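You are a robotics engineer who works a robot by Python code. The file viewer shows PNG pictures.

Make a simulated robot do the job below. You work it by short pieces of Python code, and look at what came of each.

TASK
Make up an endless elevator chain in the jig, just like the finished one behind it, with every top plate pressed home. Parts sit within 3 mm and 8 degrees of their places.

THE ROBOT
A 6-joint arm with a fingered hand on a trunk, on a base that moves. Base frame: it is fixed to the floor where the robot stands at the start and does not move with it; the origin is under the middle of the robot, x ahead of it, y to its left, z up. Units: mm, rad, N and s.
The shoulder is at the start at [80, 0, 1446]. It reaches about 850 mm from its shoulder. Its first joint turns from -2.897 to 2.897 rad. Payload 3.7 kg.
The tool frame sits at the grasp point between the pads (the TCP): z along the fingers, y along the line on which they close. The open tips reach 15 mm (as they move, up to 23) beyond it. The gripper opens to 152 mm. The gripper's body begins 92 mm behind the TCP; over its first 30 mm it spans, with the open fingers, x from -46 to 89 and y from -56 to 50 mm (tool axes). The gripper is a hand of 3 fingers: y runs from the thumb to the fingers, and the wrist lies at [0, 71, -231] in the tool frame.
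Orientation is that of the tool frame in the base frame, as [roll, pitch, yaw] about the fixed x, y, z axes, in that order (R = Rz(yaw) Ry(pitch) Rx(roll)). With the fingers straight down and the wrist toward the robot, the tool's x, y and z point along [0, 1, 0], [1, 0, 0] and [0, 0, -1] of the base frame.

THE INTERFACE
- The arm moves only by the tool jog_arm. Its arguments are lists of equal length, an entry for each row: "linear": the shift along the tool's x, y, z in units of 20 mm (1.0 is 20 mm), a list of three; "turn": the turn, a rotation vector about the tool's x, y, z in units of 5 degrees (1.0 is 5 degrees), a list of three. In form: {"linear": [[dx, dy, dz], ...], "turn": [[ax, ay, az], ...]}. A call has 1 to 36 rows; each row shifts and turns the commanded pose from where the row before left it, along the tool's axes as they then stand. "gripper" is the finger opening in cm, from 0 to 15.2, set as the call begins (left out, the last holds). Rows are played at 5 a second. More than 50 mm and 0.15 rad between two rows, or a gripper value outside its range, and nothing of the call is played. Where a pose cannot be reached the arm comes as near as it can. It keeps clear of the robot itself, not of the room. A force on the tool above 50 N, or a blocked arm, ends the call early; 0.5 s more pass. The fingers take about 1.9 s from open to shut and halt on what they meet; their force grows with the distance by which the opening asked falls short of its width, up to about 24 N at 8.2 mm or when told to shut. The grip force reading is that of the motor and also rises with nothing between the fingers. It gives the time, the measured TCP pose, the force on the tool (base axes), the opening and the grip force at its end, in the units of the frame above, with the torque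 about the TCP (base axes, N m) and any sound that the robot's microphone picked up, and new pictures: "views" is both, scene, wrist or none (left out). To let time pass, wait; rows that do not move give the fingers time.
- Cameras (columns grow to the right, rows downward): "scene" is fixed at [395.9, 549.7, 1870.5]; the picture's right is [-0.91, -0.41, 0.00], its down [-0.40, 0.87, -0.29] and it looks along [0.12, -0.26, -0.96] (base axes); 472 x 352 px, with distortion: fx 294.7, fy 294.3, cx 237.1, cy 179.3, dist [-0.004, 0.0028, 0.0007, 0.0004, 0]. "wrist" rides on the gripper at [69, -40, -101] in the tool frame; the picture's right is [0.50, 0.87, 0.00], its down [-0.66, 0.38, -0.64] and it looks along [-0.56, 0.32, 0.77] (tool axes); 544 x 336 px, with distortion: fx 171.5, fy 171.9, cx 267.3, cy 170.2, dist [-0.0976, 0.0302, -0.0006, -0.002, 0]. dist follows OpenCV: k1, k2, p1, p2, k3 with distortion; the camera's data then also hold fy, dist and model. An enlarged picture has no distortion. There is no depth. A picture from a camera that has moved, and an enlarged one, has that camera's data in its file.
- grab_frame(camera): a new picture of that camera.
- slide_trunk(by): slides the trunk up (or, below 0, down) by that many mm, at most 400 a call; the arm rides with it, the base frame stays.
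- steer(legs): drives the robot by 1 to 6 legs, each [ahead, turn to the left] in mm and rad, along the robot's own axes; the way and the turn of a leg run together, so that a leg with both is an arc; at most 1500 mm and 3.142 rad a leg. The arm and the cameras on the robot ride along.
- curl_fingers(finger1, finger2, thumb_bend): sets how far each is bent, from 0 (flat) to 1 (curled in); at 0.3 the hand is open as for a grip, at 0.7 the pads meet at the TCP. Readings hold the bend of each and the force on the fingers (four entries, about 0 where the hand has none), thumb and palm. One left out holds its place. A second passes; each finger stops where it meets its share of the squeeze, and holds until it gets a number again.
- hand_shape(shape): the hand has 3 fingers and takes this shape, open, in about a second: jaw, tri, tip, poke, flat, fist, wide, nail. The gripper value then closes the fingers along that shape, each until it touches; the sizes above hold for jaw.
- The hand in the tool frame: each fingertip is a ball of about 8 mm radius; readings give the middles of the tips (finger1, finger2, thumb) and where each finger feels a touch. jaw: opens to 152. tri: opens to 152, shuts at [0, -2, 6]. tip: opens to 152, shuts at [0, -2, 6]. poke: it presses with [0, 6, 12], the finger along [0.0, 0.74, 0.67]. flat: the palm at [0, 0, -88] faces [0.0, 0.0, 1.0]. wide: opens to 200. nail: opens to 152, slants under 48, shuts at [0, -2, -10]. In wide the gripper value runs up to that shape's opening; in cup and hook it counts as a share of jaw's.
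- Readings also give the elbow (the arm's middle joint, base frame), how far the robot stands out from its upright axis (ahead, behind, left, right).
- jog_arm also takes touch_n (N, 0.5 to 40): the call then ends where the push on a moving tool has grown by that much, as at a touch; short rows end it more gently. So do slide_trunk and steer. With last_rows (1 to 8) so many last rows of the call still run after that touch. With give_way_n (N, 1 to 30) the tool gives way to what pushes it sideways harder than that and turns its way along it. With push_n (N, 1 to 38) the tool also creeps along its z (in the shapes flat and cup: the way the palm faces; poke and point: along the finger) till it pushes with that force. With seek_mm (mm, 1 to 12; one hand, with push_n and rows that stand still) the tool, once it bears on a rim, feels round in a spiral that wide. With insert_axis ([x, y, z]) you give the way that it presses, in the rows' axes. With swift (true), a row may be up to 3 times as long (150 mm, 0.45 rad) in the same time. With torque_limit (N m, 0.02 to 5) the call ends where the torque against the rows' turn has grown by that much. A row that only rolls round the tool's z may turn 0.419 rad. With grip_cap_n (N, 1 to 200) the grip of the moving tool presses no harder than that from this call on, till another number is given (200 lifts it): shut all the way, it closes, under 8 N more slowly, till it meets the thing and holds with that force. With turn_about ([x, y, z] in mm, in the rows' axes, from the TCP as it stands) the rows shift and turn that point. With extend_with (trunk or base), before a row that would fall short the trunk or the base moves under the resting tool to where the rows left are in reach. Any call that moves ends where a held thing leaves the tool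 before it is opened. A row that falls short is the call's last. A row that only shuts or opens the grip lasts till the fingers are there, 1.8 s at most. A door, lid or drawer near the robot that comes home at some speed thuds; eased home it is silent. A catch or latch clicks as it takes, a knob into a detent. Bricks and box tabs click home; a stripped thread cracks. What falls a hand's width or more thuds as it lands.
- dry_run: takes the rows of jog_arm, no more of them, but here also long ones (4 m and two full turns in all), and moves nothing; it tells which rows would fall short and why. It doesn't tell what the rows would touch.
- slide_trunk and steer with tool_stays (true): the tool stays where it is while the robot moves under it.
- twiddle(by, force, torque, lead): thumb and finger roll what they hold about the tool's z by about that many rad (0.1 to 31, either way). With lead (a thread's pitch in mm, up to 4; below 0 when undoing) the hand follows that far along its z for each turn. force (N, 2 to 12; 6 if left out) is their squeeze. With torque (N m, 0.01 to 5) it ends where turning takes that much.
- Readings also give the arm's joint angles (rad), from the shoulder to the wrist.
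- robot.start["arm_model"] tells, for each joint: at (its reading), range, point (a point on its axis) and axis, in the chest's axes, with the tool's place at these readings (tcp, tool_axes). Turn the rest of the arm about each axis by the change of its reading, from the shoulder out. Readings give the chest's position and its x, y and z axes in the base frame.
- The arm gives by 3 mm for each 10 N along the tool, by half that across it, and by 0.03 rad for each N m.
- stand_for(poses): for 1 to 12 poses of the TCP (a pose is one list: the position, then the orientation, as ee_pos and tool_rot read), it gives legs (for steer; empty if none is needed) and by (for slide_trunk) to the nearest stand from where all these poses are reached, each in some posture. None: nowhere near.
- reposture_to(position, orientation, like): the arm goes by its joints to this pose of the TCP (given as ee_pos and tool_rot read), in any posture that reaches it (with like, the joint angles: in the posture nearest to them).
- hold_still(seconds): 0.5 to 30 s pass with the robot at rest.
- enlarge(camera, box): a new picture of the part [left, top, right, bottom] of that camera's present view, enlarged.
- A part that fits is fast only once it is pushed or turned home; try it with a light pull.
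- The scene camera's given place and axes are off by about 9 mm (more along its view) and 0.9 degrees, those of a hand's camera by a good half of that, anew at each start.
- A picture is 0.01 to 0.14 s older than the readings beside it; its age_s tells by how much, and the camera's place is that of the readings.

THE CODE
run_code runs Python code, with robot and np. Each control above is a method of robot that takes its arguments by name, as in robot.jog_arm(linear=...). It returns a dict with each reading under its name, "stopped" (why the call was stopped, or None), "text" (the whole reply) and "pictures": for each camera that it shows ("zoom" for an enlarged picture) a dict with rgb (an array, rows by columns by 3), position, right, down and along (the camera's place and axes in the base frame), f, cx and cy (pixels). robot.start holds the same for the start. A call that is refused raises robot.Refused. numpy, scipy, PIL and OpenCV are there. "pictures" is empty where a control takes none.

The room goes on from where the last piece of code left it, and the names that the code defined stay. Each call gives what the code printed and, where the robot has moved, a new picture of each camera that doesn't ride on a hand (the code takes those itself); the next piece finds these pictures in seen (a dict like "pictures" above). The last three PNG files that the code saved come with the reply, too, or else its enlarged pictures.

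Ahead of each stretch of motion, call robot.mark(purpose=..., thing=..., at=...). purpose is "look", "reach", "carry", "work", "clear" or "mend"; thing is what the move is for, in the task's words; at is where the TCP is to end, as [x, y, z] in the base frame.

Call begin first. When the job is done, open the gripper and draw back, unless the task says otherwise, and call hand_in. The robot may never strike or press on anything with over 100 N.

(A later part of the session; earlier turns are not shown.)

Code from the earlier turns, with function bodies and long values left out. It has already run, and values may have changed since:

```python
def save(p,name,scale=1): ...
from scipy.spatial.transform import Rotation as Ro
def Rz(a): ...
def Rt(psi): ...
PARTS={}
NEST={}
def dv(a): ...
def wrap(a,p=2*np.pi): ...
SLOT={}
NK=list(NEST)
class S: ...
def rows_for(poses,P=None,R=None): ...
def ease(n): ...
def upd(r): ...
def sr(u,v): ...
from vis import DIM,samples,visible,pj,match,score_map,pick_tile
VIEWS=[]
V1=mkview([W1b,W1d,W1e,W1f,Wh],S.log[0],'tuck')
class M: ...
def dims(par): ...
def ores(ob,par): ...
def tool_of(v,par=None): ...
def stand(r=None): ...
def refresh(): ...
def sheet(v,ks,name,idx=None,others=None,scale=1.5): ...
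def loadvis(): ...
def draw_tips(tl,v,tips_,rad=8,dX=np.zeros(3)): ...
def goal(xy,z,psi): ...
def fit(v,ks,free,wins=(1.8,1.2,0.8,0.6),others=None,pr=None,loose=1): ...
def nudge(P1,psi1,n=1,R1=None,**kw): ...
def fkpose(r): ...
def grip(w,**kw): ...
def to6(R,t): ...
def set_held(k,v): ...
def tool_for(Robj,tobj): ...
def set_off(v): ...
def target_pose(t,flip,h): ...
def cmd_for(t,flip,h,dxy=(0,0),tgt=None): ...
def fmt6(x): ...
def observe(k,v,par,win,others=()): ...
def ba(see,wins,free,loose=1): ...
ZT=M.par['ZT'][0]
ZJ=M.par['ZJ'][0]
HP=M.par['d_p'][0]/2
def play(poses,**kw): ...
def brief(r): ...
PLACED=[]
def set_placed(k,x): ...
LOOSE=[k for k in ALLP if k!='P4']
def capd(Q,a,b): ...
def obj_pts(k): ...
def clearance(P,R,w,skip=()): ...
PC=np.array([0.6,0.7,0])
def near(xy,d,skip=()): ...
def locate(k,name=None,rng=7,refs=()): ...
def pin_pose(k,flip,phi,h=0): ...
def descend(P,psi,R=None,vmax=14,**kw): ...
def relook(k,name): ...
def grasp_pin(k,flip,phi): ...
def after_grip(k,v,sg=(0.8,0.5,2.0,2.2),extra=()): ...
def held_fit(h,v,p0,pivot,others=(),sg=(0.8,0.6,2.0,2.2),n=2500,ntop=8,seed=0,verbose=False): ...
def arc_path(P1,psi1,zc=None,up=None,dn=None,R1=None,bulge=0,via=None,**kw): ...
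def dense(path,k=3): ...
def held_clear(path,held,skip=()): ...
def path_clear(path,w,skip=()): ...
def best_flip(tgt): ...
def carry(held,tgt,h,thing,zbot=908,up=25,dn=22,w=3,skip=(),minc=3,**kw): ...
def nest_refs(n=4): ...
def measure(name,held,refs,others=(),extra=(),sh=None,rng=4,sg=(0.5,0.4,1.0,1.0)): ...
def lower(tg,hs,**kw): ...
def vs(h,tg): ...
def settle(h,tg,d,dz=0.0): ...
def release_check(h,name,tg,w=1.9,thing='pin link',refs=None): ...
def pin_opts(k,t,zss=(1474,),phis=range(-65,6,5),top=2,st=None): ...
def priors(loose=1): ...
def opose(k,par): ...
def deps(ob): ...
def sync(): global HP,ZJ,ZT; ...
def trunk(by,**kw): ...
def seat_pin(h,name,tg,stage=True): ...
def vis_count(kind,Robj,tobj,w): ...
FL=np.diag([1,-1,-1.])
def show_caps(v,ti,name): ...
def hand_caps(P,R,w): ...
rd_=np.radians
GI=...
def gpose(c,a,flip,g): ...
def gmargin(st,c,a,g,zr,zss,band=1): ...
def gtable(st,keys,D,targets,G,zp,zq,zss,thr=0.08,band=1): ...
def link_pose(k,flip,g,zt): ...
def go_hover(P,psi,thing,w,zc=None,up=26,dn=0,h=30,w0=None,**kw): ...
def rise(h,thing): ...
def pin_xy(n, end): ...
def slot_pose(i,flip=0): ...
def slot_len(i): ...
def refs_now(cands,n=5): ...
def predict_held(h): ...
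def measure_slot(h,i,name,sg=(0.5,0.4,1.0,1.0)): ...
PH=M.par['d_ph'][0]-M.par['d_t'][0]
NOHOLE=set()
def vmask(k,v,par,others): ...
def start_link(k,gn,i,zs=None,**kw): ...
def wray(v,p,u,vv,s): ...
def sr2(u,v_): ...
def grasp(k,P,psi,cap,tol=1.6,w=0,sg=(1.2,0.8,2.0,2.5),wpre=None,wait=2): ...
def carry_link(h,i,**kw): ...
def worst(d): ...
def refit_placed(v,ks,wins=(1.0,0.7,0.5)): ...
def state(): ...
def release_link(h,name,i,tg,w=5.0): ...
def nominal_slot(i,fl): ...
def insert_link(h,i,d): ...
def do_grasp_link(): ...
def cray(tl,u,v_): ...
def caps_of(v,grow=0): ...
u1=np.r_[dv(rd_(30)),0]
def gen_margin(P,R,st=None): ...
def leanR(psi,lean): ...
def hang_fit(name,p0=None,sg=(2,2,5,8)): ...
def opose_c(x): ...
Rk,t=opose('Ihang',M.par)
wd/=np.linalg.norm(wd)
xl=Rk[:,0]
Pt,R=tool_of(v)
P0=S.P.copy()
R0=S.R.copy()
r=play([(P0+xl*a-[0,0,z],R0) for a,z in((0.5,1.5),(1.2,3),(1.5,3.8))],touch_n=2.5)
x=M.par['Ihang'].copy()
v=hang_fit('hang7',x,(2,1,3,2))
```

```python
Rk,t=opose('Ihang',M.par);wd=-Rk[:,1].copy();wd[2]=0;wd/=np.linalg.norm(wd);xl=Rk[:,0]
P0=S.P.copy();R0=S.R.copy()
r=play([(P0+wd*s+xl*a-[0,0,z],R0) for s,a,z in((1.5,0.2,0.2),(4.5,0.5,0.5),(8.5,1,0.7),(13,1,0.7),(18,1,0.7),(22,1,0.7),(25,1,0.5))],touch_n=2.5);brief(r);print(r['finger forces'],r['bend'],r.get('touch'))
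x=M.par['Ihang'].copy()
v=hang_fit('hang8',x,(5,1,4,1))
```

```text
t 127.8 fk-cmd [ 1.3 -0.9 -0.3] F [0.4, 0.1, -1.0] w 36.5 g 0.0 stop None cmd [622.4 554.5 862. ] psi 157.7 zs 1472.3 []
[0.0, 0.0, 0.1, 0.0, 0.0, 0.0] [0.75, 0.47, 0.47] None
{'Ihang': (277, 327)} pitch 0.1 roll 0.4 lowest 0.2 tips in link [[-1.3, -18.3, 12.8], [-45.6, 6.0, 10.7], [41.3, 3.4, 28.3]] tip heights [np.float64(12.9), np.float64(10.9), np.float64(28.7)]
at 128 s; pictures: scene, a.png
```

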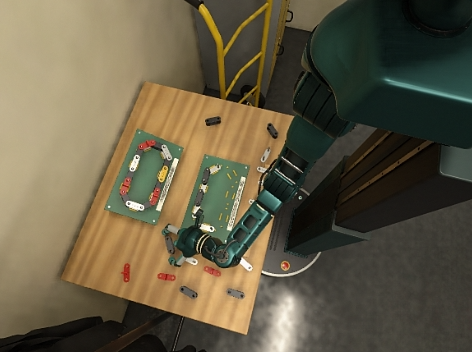

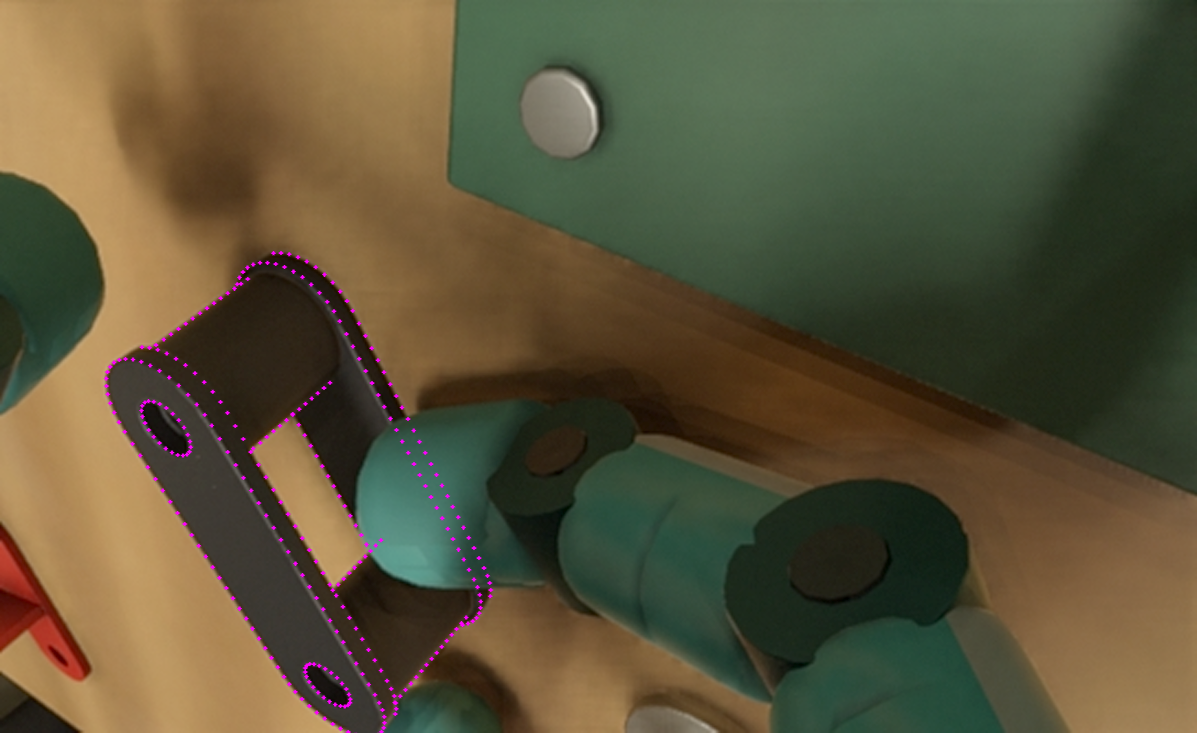

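```python
M.par['I6']=M.par['Ihang'][:3].copy();LOOSE.append('I6');S.held=None;refresh();print(M.par['I6'][:2],np.degrees(M.par['I6'][2]))
GD={n:(ph,HP*dv(rd_(ph))+PC[:2]*0.5) for n,ph in(('d2',-30),('dt',90),('d1',210))};GI.update(GD)
ZG=13.5+6
st=stand();gtable(st,['I6'],SLOT,['L7'],GD,(872,930),(882,940),(st[3],))
for gn in GD:
    m=gmargin(st,*PARTS['I6'],GI[gn],(872,930),(st[3],));m2=gmargin(st,*SLOT['L7'],GI[gn],(882,940),(st[3],))
    P,psi=link_pose('I6',m[1],GI[gn],ZT+ZG);xy,ps2=gpose(*SLOT['L7'],m2[1],GI[gn])
    print(gn,m[0],round(np.degrees(psi)),clearance(P,Rt(psi),34,['I6']),m2[0],clearance(np.r_[xy,ZJ+2.5+ZG],Rt(ps2),30),vis_count('I',Rz(rd_(GI[gn][0]))@FL,np.r_[GI[gn][1],ZG],14))
```

```text
[640.2944852  565.84512499] -47.66454907595615
I6  | L7: d20.35 dt0.21
d2 0.71 -168 {'P6': 17.1} 0.35 {'PN1': 20.5, 'PN7': 6.3} {0: 113, 1: 48, 3: 6, 4: 14}
dt 0.21 132 {} 0.25 {'PN1': 6.4, 'PN7': 21.1, 'IL1': 10.7} {0: 95, 1: 48, 3: 44, 4: 8}
d1 -0.14 72 {'P6': 16.6} -0.36 {'PN1': 20.3, 'PN7': 5.9} {0: 77, 1: 48, 3: 23, 4: 2}
at 128 s; pictures: none, as the robot has not moved
```

```python
P0=S.P.copy();R0=S.R.copy()
r=play([(P0+wd*s+[0,0,z],R0) for s,z in((2,0.5),(4,4),(5,12),(5,25),(4,38))]);brief(r)
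m=gmargin(st,*PARTS['I6'],GI['d2'],(872,930),(st[3],));S.job=('I6','d2',7,m[1])
P,psi=link_pose('I6',m[1],GI['d2'],ZT+ZG);P1_=P+S.off+[0,0,33];P0=S.P.copy();R1=Rt(psi+S.dpsi);w=Ro.from_matrix(R1@R0.T).as_rotvec()
pa=[(P0+(P1_-P0)*t+[0,0,16*np.sin(np.pi*t)],Ro.from_rotvec(w*t).as_matrix()@R0) for t in ease(10)]
print([round(float(gen_margin(p,r_)[0]),2) for p,r_ in pa],path_clear(pa,60),path_clear(pa,34))
L,T=rows_for(pa);dr=robot.dry_run(linear=L,turn=T)['text'];print(dr[:22],np.linalg.norm(T,axis=1).max()*5)
if dr.startswith('every') and min(list(path_clear(pa,60).values())+[99])>2:
    robot.mark(purpose='mend',thing='inner link',at=(P+S.off).tolist())
    r=play(pa,gripper=3.4,views='wrist');brief(r);save(r['pictures']['wrist'],'b.png',2);print(r['fingertips'])
    v,q=locate('I6');sheet(v,v['oth'],'a.png',[0],scale=1.6)
```

```text
t 129.1 fk-cmd [ 0.3 -2.9 -0.3] F [0.2, 0.1, 0.1] w 36.5 g 0.0 stop None cmd [619.5 551.8 900. ] psi 157.7 zs 1472.3 []
[0.71, 0.74, 0.76, 0.8, 0.81, 0.81, 0.81, 0.81, 0.81, 0.76] {'I6': 14.5} {'I6': 12.8}
every row is in reach
 5.832951197588305
t 131.6 fk-cmd [-0.4 -1.8 -0.7] F [0.2, -0.8, 0.8] w 33.4 g 0.0 stop None cmd [624.7 583.  904.1] psi -167.7 zs 1472.3 []
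[[21.6, 11.6, 6.5], [-22.3, 13.1, 6.4], [0.2, -24.6, 5.4]]
I6ax {'I6': (141, 168)} moved [0.8 1.3] 0.3 view [-0.  -0.  -0.4  0.   0.1 -0. ] off [-1.5  2.   0.2] -0.0
at 132 s; pictures: scene, b.png, a.png
```

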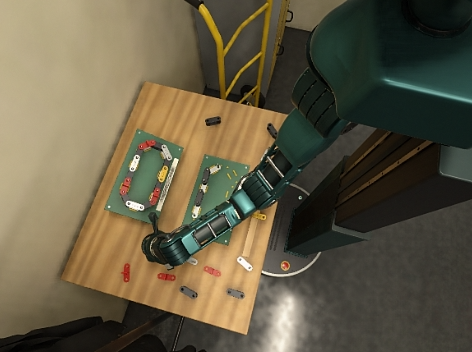

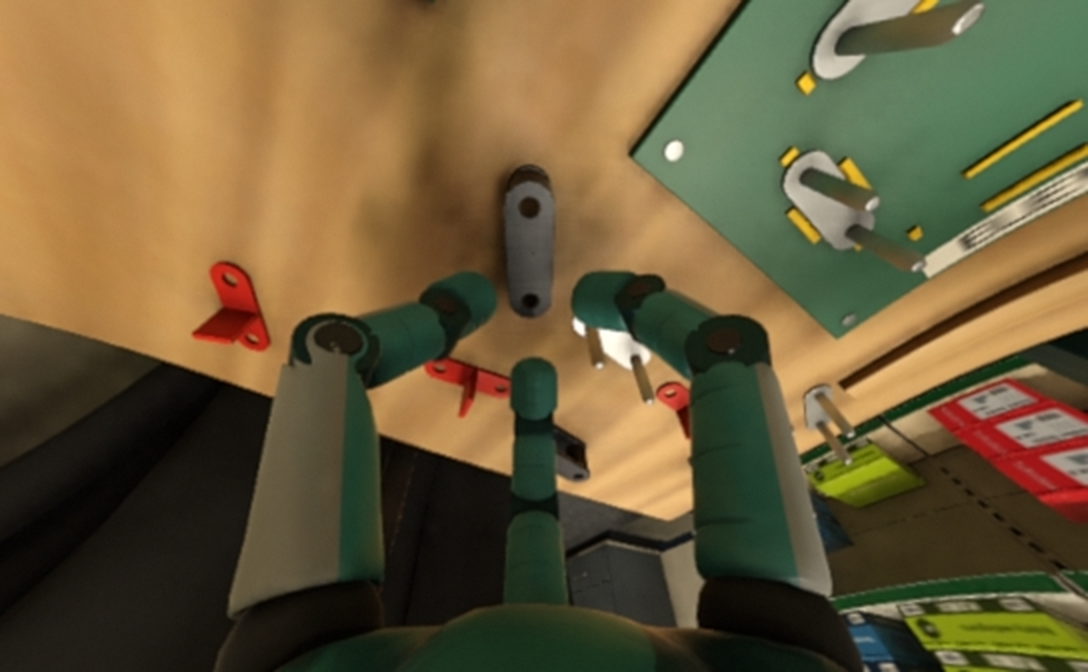

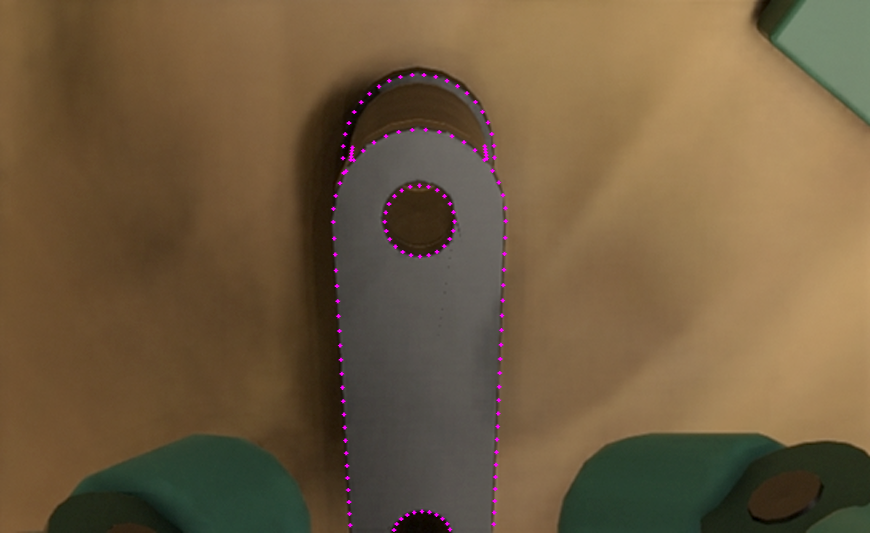

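```python
def do_grasp_link():
    k,gn,i,f=S.job;P,psi=link_pose(k,f,GI[gn],ZT+ZG);c=clearance(P,Rt(psi),34,[k]);print(c)
    if min(list(c.values())+[99])<3: return False
    v=grasp(k,P,psi,14,tol=1.3,sg=(0.8,0.6,2,2));sheet(v,v['oth'],'c.png',scale=1.6)
    if k in LOOSE: return False
    o=observe(k+'h',v,M.par,0.5,[]);good=(np.abs(ores(o,M.par))<0.25).sum()/o['nvis'];tilt=np.degrees(np.hypot(*M.par[k+'h'][4:]))
    ok=good>0.7 and tilt<4 and 9<S.last['grip_width']<19;print('good %.2f tilt %.1f'%(good,tilt),ok);return ok
ok=do_grasp_link()
```

```text
{'P6': 18.2}
t 132.7 fk-cmd [-0.3 -1.  -0.6] F [0.5, 0.2, 0.1] w 33.4 g 0.1 stop None cmd [625.9 584.6 870.8] psi -167.3 zs 1472.3 []
{'I6': (160, 181)} err [ 0.75 -0.67  0.58] -0.05
t 134.5 fk-cmd [-0.2 -0.5 -0.6] F [-0.3, -0.6, -0.2] w 14.7 g 14.3 stop None cmd [625.9 584.6 870.8] psi -167.3 zs 1472.3 []
[12.5, 12.4, 0.0, 0.1, 11.9, 0.0] [[14.3, 7.5, 6.9], [-12.7, 6.8, 6.3], [-0.7, -13.6, 5.6]] [[9.3, 5.4, 5.6], [-6.9, 5.0, 6.6], [0.5, -8.8, 5.7]]
 gripped {'I6h': (155, 179)} xy -0.30 0.01 yaw 0.93 z 0.84 tilt 0.44 0.64 sd xy 0.16 0.14 yaw 0.15 z 0.21 tilt 0.24 0.27
 in tool [ 19.  -10.3  17.9]
good 0.86 tilt 0.8 True
at 135 s; pictures: scene, c.png
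```

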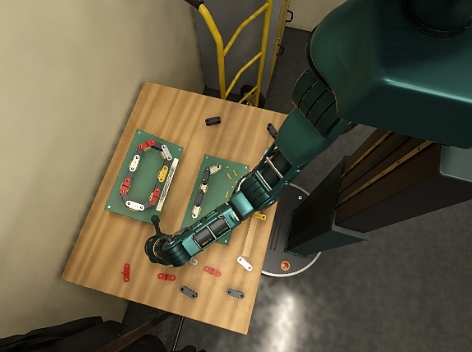

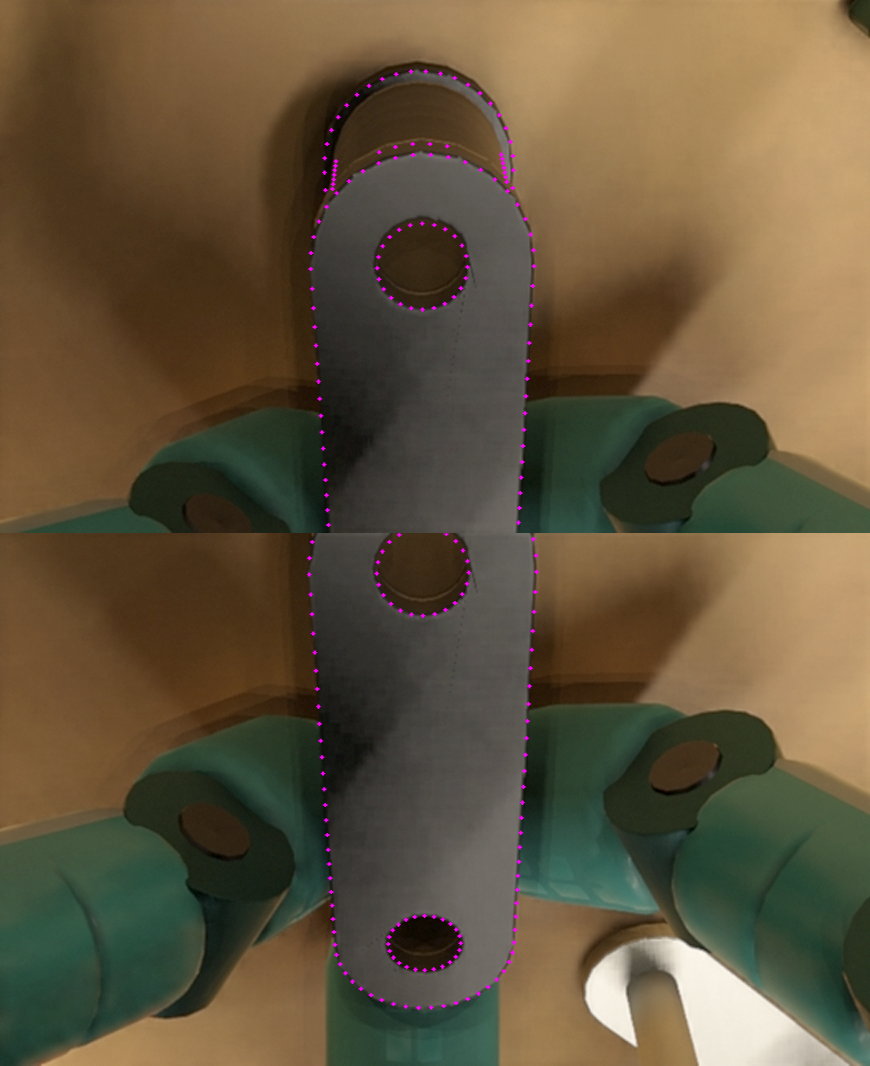

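```python
def carry_link(h,i,**kw):
    tg=slot_pose(i);fl=best_flip(tg);tg=slot_pose(i,fl);print('flip',fl,'span %.2f'%slot_len(i));NOHOLE.discard(h)
    kw.setdefault('zbot',912);kw.setdefault('up',30)
    r=carry(h,tg,PH+4.5,'inner link',dn=3,w=14,minc=2.5,**kw)
    if r:
        print(r['finger forces'],r['fingertips'])
        v=measure_slot(h,i,h+'p',sg=(0.8,0.7,1.2,1.8));tg=slot_pose(i,fl);d=vs(h,tg);sheet(v,v['oth'],'a.png',[0,1],scale=1.6);S.fl=fl;return d
_rl2=release_link
def release_link(h,name,i,tg,w=3.1): return _rl2(h,name,i,tg,w)
d=carry_link('I6h',7,up=42)
```

```text
flip 0 span 41.85
held clear {'PN1': 4.5, 'PN7': 4.5} hand clear {'PN7': 11.4}
rows 11 margin 0.4 end 0.4 every row is in reach
t 137.1 fk-cmd [ 0.9 -2.3 -1.3] F [0.2, -0.2, -0.2] w 14.7 g 14.1 stop None cmd [576.6 467.7 919.1] psi -156.0 zs 1472.3 []
[12.4, 12.4, 0.0, 0.0, 11.6, 0.1] [[14.3, 7.5, 6.9], [-12.7, 6.8, 6.3], [-0.7, -13.6, 5.6]]
I6hpx {'PN7': (39, 48), 'PN1': (52, 75), 'N5': (88, 88), 'N6': (66, 66), 'N1': (49, 49)} [-0.7 -0.9 -0.2 -0.  -1.4 -0. ] off [-1.3  3.7  1.8]
 held {'I6h': (143, 171)} moved xy -0.06 0.62 yaw 0.39 z -0.72 tilt 1.61 0.96 sd xy 0.15 0.13 yaw 0.13 z 0.19 tilt 0.26 0.26
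 pins {'PN7': ((35, 44), [0.0, 0.08], np.float64(-0.07)), 'PN1': ((55, 70), [0.07, -0.25], np.float64(0.02))} span 42.07
 vs target: along 1.32 across -1.04 yaw 0.74 z 37.19 pitch(+end up) -1.83 roll 1.06
at 137 s; pictures: scene, b.png, a.png
```

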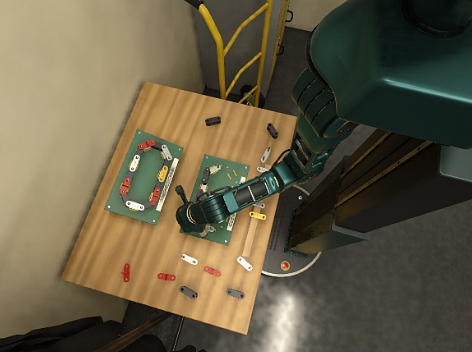

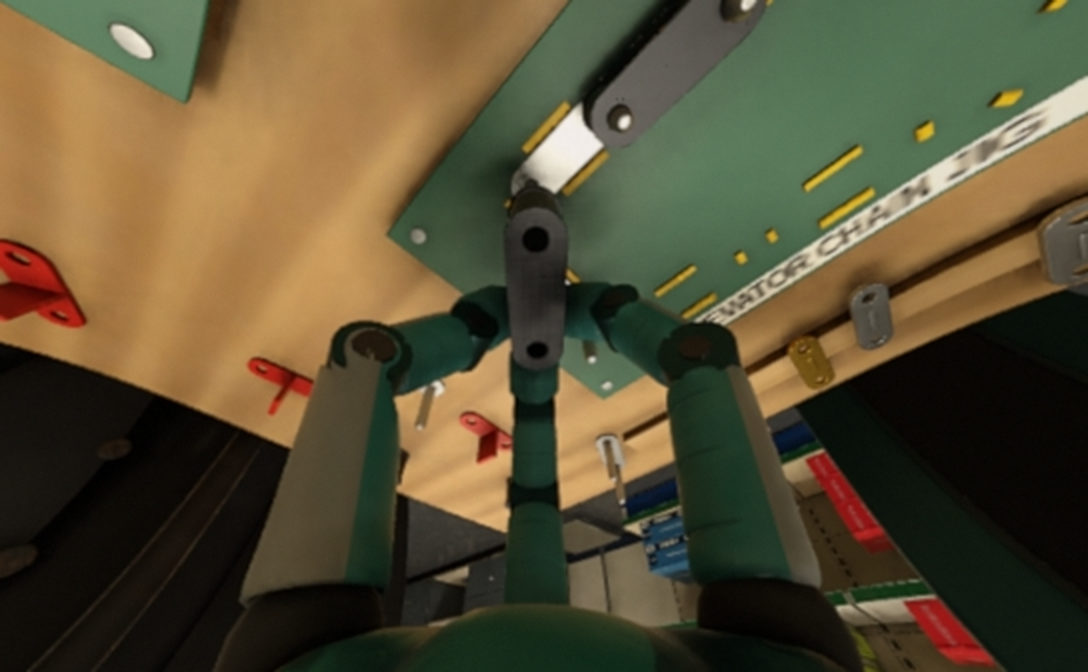

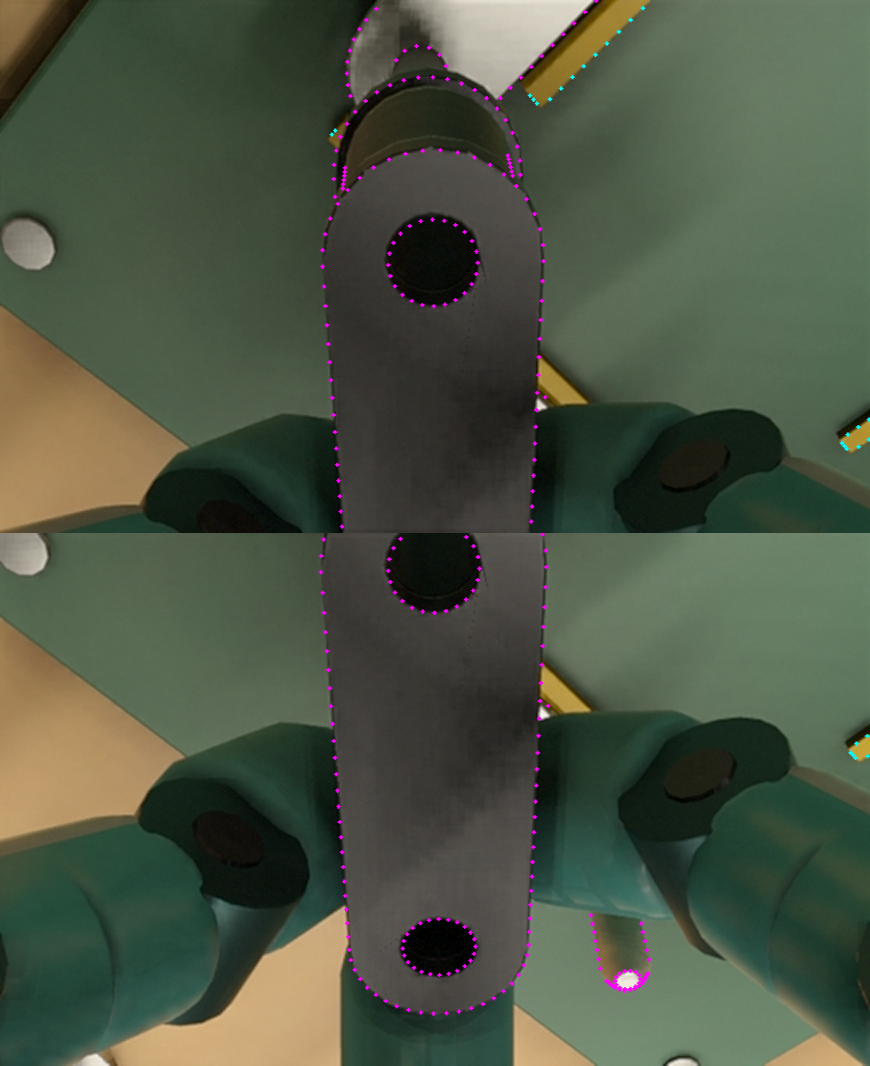

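```python
v=VIEWS[-1];x0=M.par['I6h'].copy()
print(fit(v,['I6h'],['I6h','d_hr'],wins=(0.7,0.5,0.4),pr={'I6h':(x0,[2,2,.1,2,.05,.05])}),M.par['d_hr']);set_held('I6h',v);d=vs('I6h',slot_pose(7,S.fl))
insert_link('I6h',7,d)
```

```text
({'I6h': (159, 171)}, {'I6h': array([0.15356236, 0.12485832, 0.00210599, 0.19235113, 0.00447234,
       0.00460586]), 'd_hr': array([0.0542183])}) [4.01866011]
 vs target: along 1.22 across -1.05 yaw 0.72 z 37.20 pitch(+end up) -2.14 roll 1.01
t 138.2 fk-cmd [ 0.6 -1.9 -1.5] F [-0.1, -0.2, -0.9] w 14.3 g 13.8 stop None cmd [576.  470.1 916. ] psi -156.7 zs 1472.3 []
I6hs {'PN7': (36, 47), 'PN1': (61, 74), 'N5': (88, 88), 'N6': (68, 68), 'N1': (52, 52)} [-1.  -0.6 -0.4  0.2 -1.1 -0.8] off [-1.2  3.   1.6]
 held {'I6h': (162, 171)} moved xy 0.00 -0.02 yaw 0.01 z 0.04 tilt -0.28 -0.42 sd xy 0.14 0.12 yaw 0.12 z 0.19 tilt 0.26 0.25
 pins {'PN7': ((36, 44), [-0.06, -0.03], np.float64(0.02)), 'PN1': ((62, 71), [0.05, -0.09], np.float64(0.04))} span 42.18
 vs target: along -0.53 across 0.43 yaw -0.06 z 35.15 pitch(+end up) 0.46 roll -0.26
t 140.1 fk-cmd [ 0.2 -1.5 -1.3] F [0.1, 0.1, -0.9] w 14.3 g 13.8 stop None cmd [576.3 469.3 895.1] psi -156.6 zs 1472.3 []
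I6hu {'PN7': (72, 80), 'PN1': (44, 62), 'N5': (88, 88), 'N1': (40, 50), 'IL1': (62, 95)} [ 1.3 -1.  -0.7  3.1  4.7  2.8] off [-1.3  2.5  1.6]
 held {'I6h': (157, 171)} moved xy 0.01 -0.01 yaw 0.08 z 0.01 tilt -0.05 -0.12 sd xy 0.15 0.13 yaw 0.13 z 0.19 tilt 0.28 0.25
 pins {'PN7': ((72, 79), [0.08, 0.09], np.float64(-0.09)), 'PN1': ((46, 60), [-0.08, 0.11], np.float64(-0.02))} span 42.02
 vs target: along -0.65 across 0.13 yaw 0.45 z 13.84 pitch(+end up) -0.17 roll -0.34
t 141.6 fk-cmd [ 0.9 -1.3  0.3] F [-0.7, 0.9, -0.8] w 14.2 g 14.4 stop None cmd [576.7 468.9 881.4] psi -157.1 zs 1472.3 []
fk z above cmd 1.599231536374532
t 142.9 fk-cmd [ 0.6 -2.  -0.4] F [0.8, 0.4, -0.9] w 30.0 g 0.1 stop None cmd [576.7 468.9 881.4] psi -157.1 zs 1472.3 []
 pins {'PN7': ((128, 158), [0.34, -0.02], np.float64(-0.55)), 'PN1': ((67, 75), [0.07, 0.04], np.float64(0.03))} span 41.62
{'PN7': (128, 158), 'PN1': (67, 75), 'N5': (88, 88), 'N1': (43, 48), 'IL1': (48, 91)} {'IL7': (114, 119)}
 vs target: along 0.15 across -0.66 yaw 0.73 z -0.29 pitch(+end up) 0.15 roll -0.03
{'PN7': (135, 155), 'PN1': (63, 74), 'IL7': (111, 119), 'N5': (88, 88), 'N1': (48, 48)}
IL1 0.14 0.75 0.19 | IL2 -0.11 1.31 0.80 | IL7 0.38 -0.49 0.61 | PN1 0.29 0.33 0.24 | PN2 0.31 0.51 0.25 | PN3 -0.65 -0.11 -2.21 | PN7 -0.18 0.22 -1.11 |
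at 143 s; pictures: scene, a.png
```

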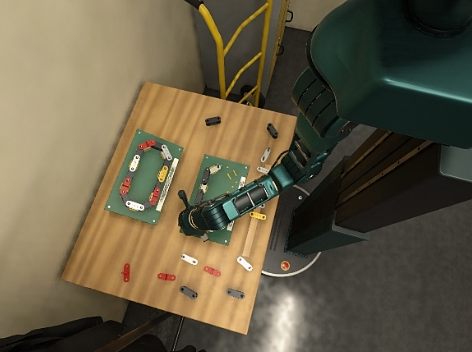

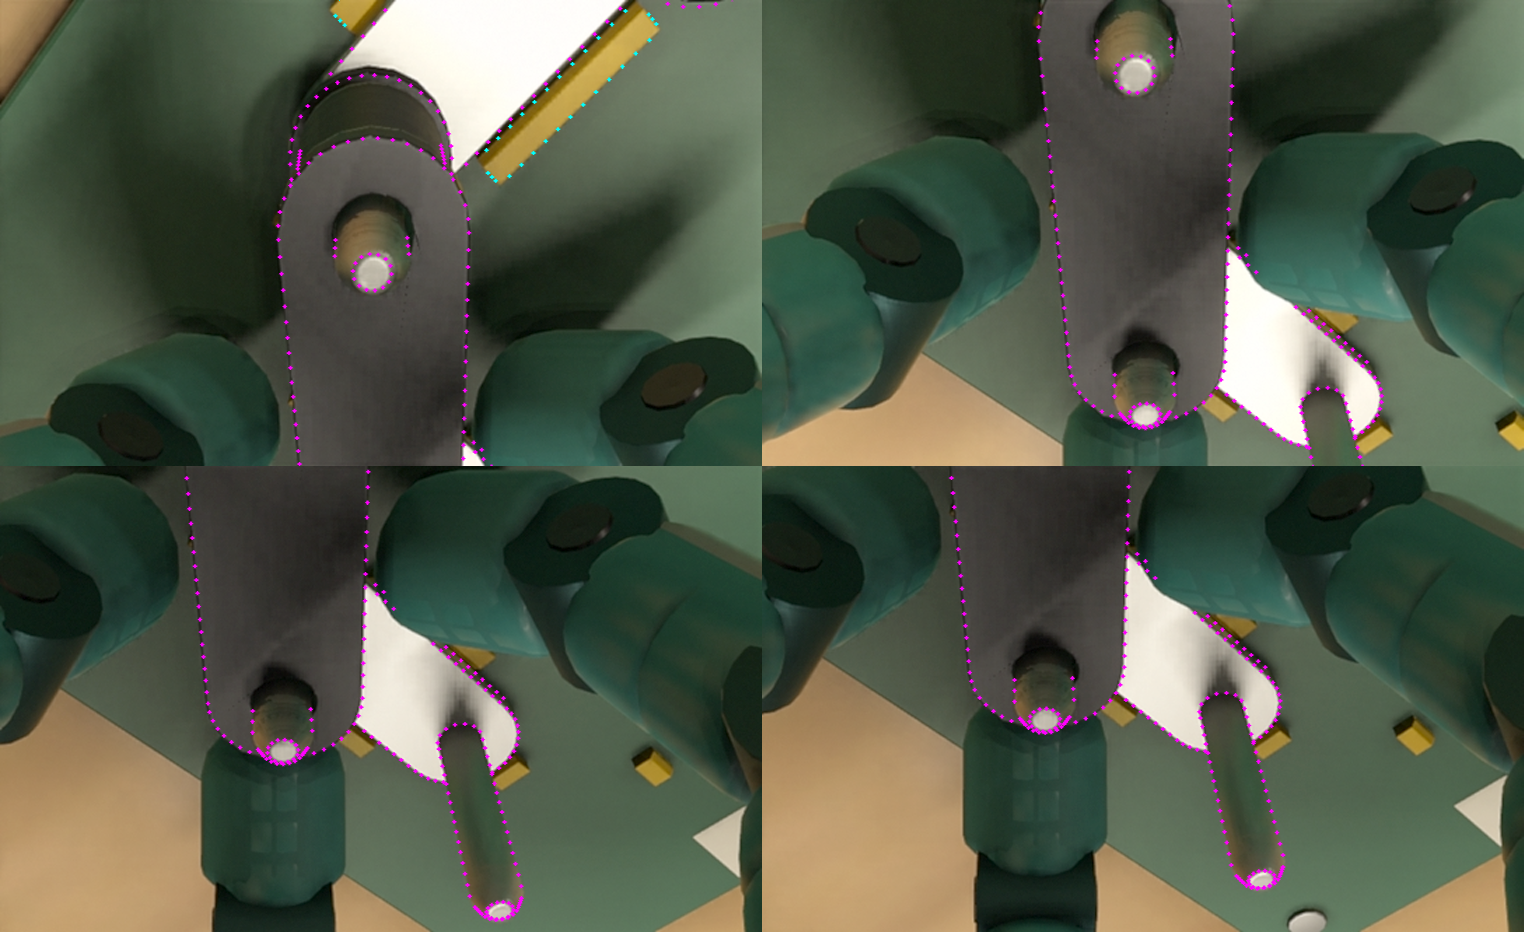

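```python
GR={n:(ph+90,6.5*dv(rd_(ph))+PC[:2]*0.5) for n,ph in(('e2',-30),('et',90),('e1',210))};ZRG=11.2+6
st=stand();refresh()
for k in('R1','R2'):
  for gn,g in GR.items():
    m=gmargin(st,*PARTS[k],g,(868,905),(1472,1440,1410,1380,1350));m2=gmargin(st,*NEST['N1'],g,(905,945),(1472,1440,1410,1380))
    P,psi=link_pose(k,m[1],g,ZT+ZRG);print(k,gn,m[:3],round(np.degrees(psi)),clearance(P,Rt(psi),24,[k]),m2[:3],round(np.degrees(wrap(m2[3]))),[gmargin(st,*NEST['N1'],g,(905,945),(z,))[0] for z in(1472,1440,1410,1380)],[gmargin(st,*PARTS[k],g,(868,905),(z,))[0] for z in(1472,1440,1410,1380)])
for gn,(ph,ct) in GR.items(): print(gn,vis_count('R',Rz(rd_(ph))@FL,np.r_[ct,ZRG],3))
```

```text
R1 e2 (-0.86, 0, 1350) 89 {} (-0.39, 1, 1472) 69 [-0.39, -0.49, -0.58, -0.66] [-1, -1, -1, -0.98]
R1 et (0.25, 0, 1350) 209 {} (0.42, 1, 1472) -171 [0.42, 0.37, 0.33, 0.27] [-0.37, -0.19, -0.03, 0.12]
R1 e1 (-0.18, 1, 1350) 509 {} (0.1, 0, 1472) 129 [0.1, 0.01, -0.07, -0.15] [-0.77, -0.6, -0.45, -0.31]
R2 e2 (0.41, 1, 1410) 166 {} (-0.39, 1, 1472) 69 [-0.39, -0.49, -0.58, -0.66] [0.09, 0.29, 0.41, 0.32]
R2 et (-0.01, 0, 1410) 106 {'I5': 14.8} (0.42, 1, 1472) -171 [0.42, 0.37, 0.33, 0.27] [-0.35, -0.17, -0.01, -0.12]
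R2 e1 (0.2, 0, 1472) 226 {'I5': 14.4} (0.1, 0, 1472) 129 [0.1, 0.01, -0.07, -0.15] [0.2, 0.17, 0.14, 0.12]
e2 {0: 71, 1: 8, 3: 40, 4: 37}
et {0: 57, 1: 15, 3: 18, 4: 24}
e1 {0: 65, 1: 24, 3: 19, 4: 22}
at 143 s; pictures: none, as the robot has not moved
```

```python
GI.update(GR);S.job=('R1','et',1,0)
P,psi=link_pose('R1',0,GR['et'],ZT+ZRG)
robot.mark(purpose='clear',thing='inner link',at=(S.P+[0,0,35]).tolist())
r=play([(S.P+[0,0,z],S.R.copy()) for z in(4,14,27,36)]);brief(r)
r=go_hover(P,psi,'red flight plate',2.0,h=36+118,up=20)
if r:
    r=trunk(-120);v,q=locate('R1');sheet(v,v['oth'],'a.png',scale=1.6)
```

```text
t 144.2 fk-cmd [ 0.6 -2.4  0.2] F [0.1, 0.2, 0.5] w 30.7 g 0.1 stop None cmd [576.7 468.9 917.4] psi -157.1 zs 1472.3 []
clear {}
rows 14 margin 0.28 end 0.36 every row is in reach
t 147.4 fk-cmd [ 0.2 -2.6 -1.3] F [-0.3, 0.3, 0.2] w 19.4 g 0.0 stop None cmd [ 736.7  710.5 1022.8] psi -151.0 zs 1472.3 []
t 149.4 fk-cmd [ 2.3 -1.8 -1.3] F [0.0, -0.3, -0.5] w 19.4 g 0.0 stop None cmd [736.7 710.5 903.6] psi -151.0 zs 1353.1 []
R1a {'R1': (139, 172)} moved [-0.1  1.8] 0.5 view [-0.   0.  -0.5 -0.8 -0.4 -0. ] off [-1.2  2.2  2. ] -0.08
at 149 s; pictures: scene, b.png, a.png
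```

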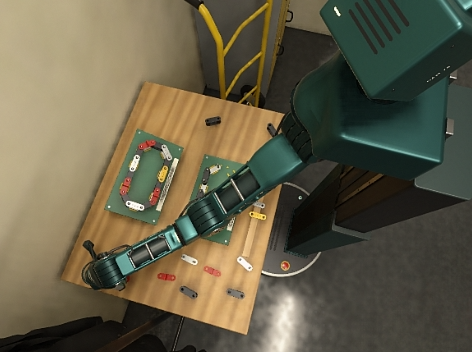

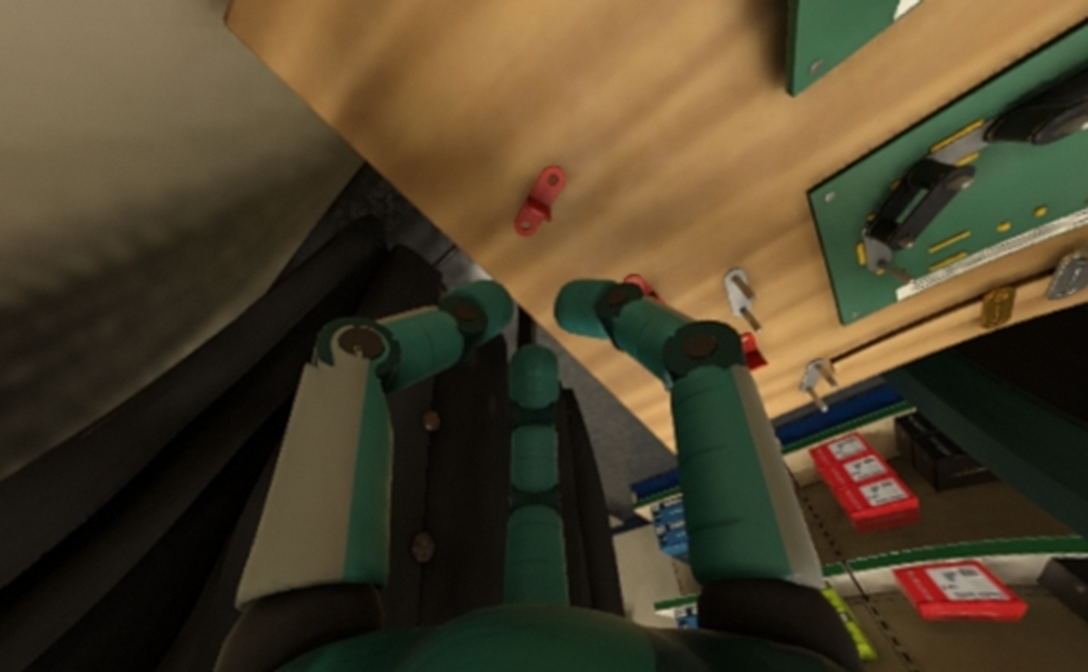

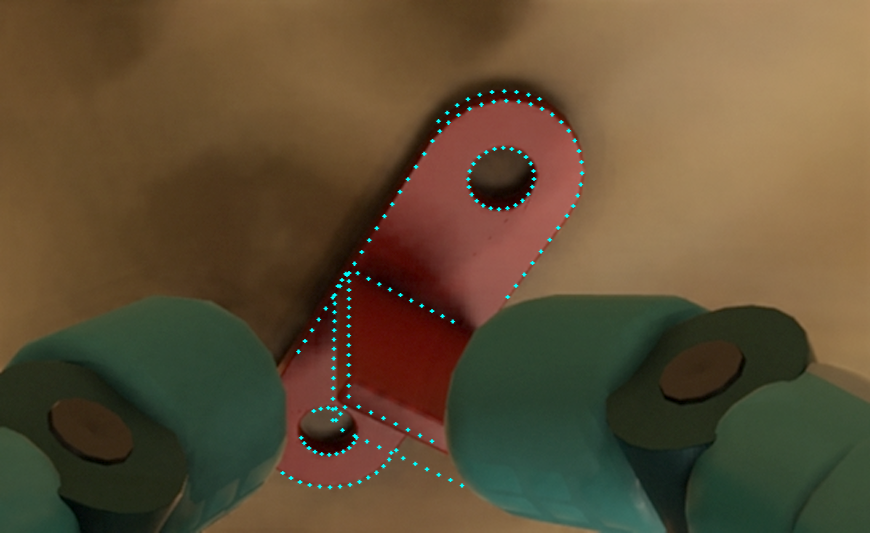

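```python
M.par['d_fh'][0]=24.;M.par['d_fw'][0]=18.;M.par['d_ft'][0]=3.2;DIM.update(fh=24.,fw=18.,ft=3.2)
obs,sd=ba({'R1a':['R1'],'tuck':['R2','R3'],'scene':['R1','R2','R3']},[1.3,1.0,0.7,0.5],['d_fh','d_fw','d_ft','R2','R3'])
print(fit(v,['R1'],['R1','v_R1a','d_fh','d_fw','d_ft'],wins=(0.7,0.5,0.4))[0]);set_off(v)
print({k:M.par['d_'+k].round(2) for k in('fh','fw','ft')});sheet(v,['R1'],'a.png',scale=2);sheet(V1,['R2','R3'],'b.png',[3],scale=2)
```

```text
{'R1': (166, 175)}
{'fh': array([24.09]), 'fw': array([18.76]), 'ft': array([3.09])}
at 149 s; pictures: a.png, b.png
```

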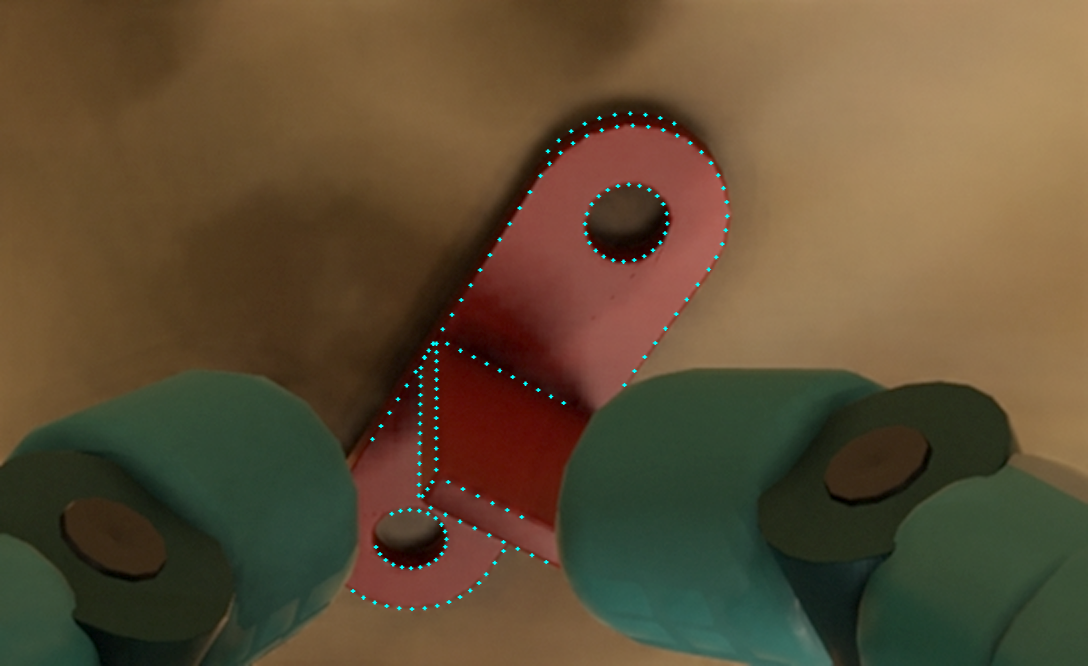

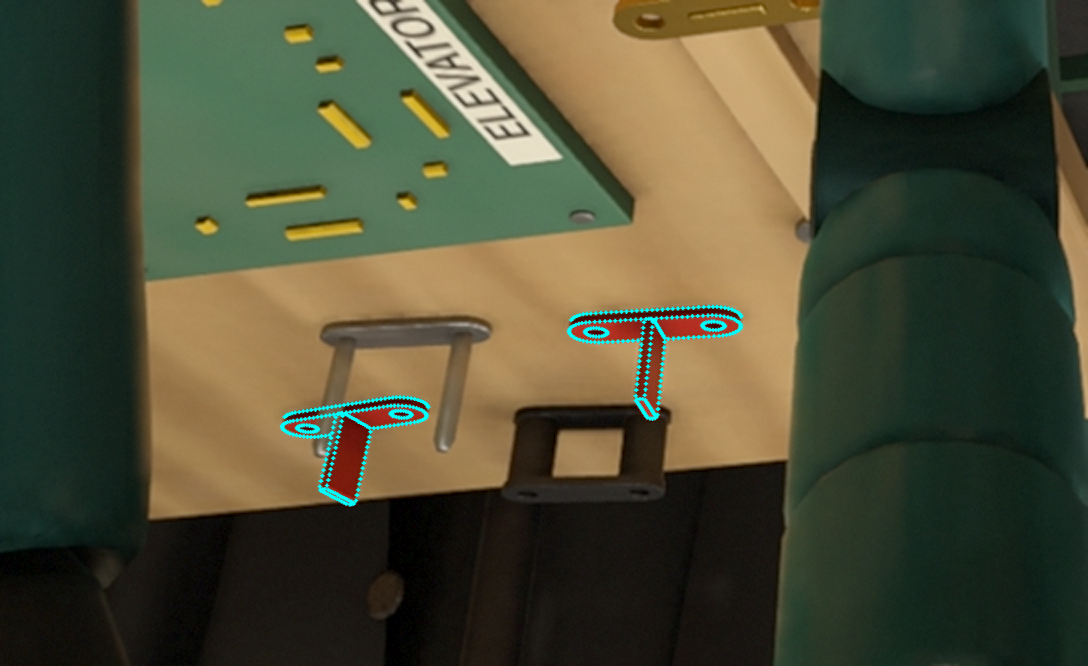

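```python
P,psi=link_pose('R1',0,GR['et'],ZT+ZRG+1.0)
v=grasp('R1',P,psi,14,tol=1.3,sg=(0.8,0.6,2,2));sheet(v,v['oth'],'a.png',scale=1.8)
```

```text
t 150.6 fk-cmd [ 1.1 -1.1 -1.8] F [-0.2, 0.8, 0.3] w 19.4 g 0.1 stop None cmd [736.9 711.3 871.4] psi -150.7 zs 1353.1 []
{'R1': (147, 170)} err [ 0.75 -0.7  -0.29] -0.25
t 152.3 fk-cmd [ 1.4 -1.2 -2. ] F [0.1, 0.5, -0.5] w 2.9 g 10.1 stop None cmd [736.9 711.3 871.4] psi -150.7 zs 1353.1 []
[9.6, 8.1, 0.0, 0.1, 8.4, 0.0] [[7.0, 3.5, 6.3], [-8.6, 5.0, 6.2], [0.4, -7.7, 4.8]] [[2.1, 2.9, 6.6], [-2.9, 5.1, 5.7], [0.1, -1.9, 6.2]]
 gripped {'R1h': (100, 107)} xy -0.43 1.59 yaw -0.53 z 0.40 tilt 0.86 -2.23 sd xy 0.29 0.13 yaw 0.52 z 0.36 tilt 0.36 0.90
 in tool [-0.3  6.1 18.1]
at 152 s; pictures: scene, a.png
```

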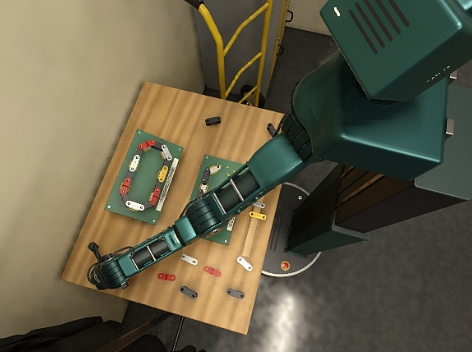

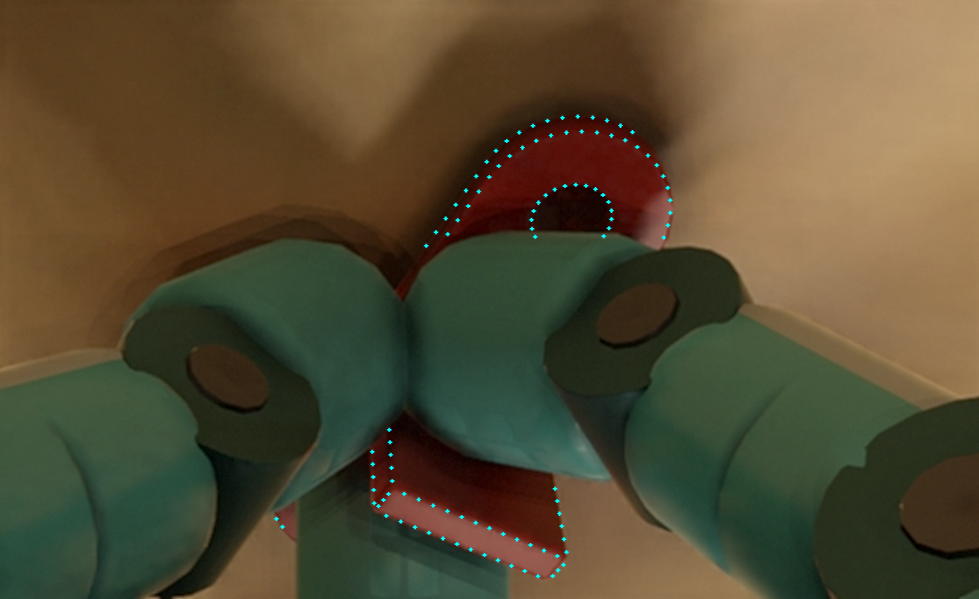

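```python
def plate_pose(n,flip=0):
    x=M.par['PN%d'%n];D=dims(M.par);return Rz(x[2]+np.pi*flip),np.r_[x[:2],ZJ+D['t']+D['ih']]
PT_=M.par['d_ph'][0]-M.par['d_t'][0]-M.par['d_ih'][0];print(PT_)
def measure_plate(h,n,name,sg=(0.5,0.4,1.0,1.0),upd_pins=True):
    predict_held(h);pk=['PN%d'%n];lk=[k for k in('IL%d'%n,'IL%d'%((n-2)%7+1)) if k in PLACED];refs=refs_now(NK+[k for k in PLACED if k not in pk+lk and k[0]!='I'],3)
    v=measure(name,h,pk+lk+refs,PLACED,sg=sg);nv='v_'+v['name'];x0={k:M.par[k].copy() for k in pk+lk}
    q,sd=fit(v,pk+lk+refs,pk+lk+[nv],wins=(0.8,0.6),others=v['oth'],pr={k:(x0[k],[.25,.25,.007,.1,.01,.01]) for k in pk+lk},loose=2)
    print(' pins',{k:(q.get(k),(M.par[k]-x0[k])[:2].round(2).tolist(),round(float(np.degrees(M.par[k][2]-x0[k][2])),2)) for k in pk+lk})
    Pt,R=set_off(v);M.par[h]=to6(R@S.hR,Pt+R@S.ht);return v
def carry_plate(h,n,thing,w=3,**kw):
    tg=plate_pose(n);fl=best_flip(tg);tg=plate_pose(n,fl);S.fl=fl;print('flip',fl);NOHOLE.discard(h)
    kw.setdefault('zbot',912);kw.setdefault('up',30);kw.setdefault('dn',3)
    r=carry(h,tg,PT_+4.5,thing,w=w,minc=2.0,**kw)
    if r:
        print(r['finger forces'],r['fingertips'])
        v=measure_plate(h,n,h+'p',sg=(0.8,0.7,1.2,1.8));tg=plate_pose(n,fl);d=vs(h,tg);sheet(v,v['oth'],'a.png',[0,1,2,3],scale=1.4);return d
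robot.mark(purpose='carry',thing='red flight plate',at=[615,420,905])
r=trunk(62)
d=carry_plate('R1h',1,'red flight plate',up=0,zbot=915)
```

```text
8.75895126628965
t 153.6 fk-cmd [ 0.6 -0.5 -2. ] F [0.3, 0.4, -0.6] w 3.0 g 9.7 stop None cmd [736.9 711.3 931.8] psi -150.7 zs 1413.5 []
flip 0
held clear {'PN1': 4.5, 'IL7': 13.3, 'IL1': 13.3} hand clear {'PN1': 10.5}
rows 14 margin 0.31 end 0.36 every row is in reach
t 156.9 fk-cmd [-0.1 -0.9 -2.3] F [-0.7, -0.5, -0.6] w 2.7 g 10.1 stop None cmd [621.9 422.9 920.1] psi -169.9 zs 1413.5 []
[8.9, 8.8, 0.0, 0.1, 7.5, 0.0] [[7.0, 3.5, 6.3], [-8.6, 5.0, 6.2], [0.4, -7.7, 4.8]]
R1hp {'PN1': (13, 19), 'IL1': (108, 164), 'IL7': (13, 29), 'N5': (88, 88), 'N2': (45, 45), 'N4': (72, 72)} [-0.7 -1.1 -1.  -0.8  0.8  2. ] off [-0.3  2.1  1. ]
 held {'R1h': (102, 109)} moved xy 0.02 -0.02 yaw 0.29 z 0.23 tilt 1.01 0.25 sd xy 0.22 0.13 yaw 0.45 z 0.34 tilt 0.48 0.82
 pins {'PN1': ((14, 19), [-0.06, -0.01], -0.06), 'IL1': ((125, 164), [-0.09, -0.28], -0.16), 'IL7': ((18, 29), [0.01, 0.08], 0.07)}
 vs target: along -0.81 across 0.41 yaw 0.21 z 14.50 pitch(+end up) 1.11 roll 0.25
at 157 s; pictures: scene, b.png, a.png
```

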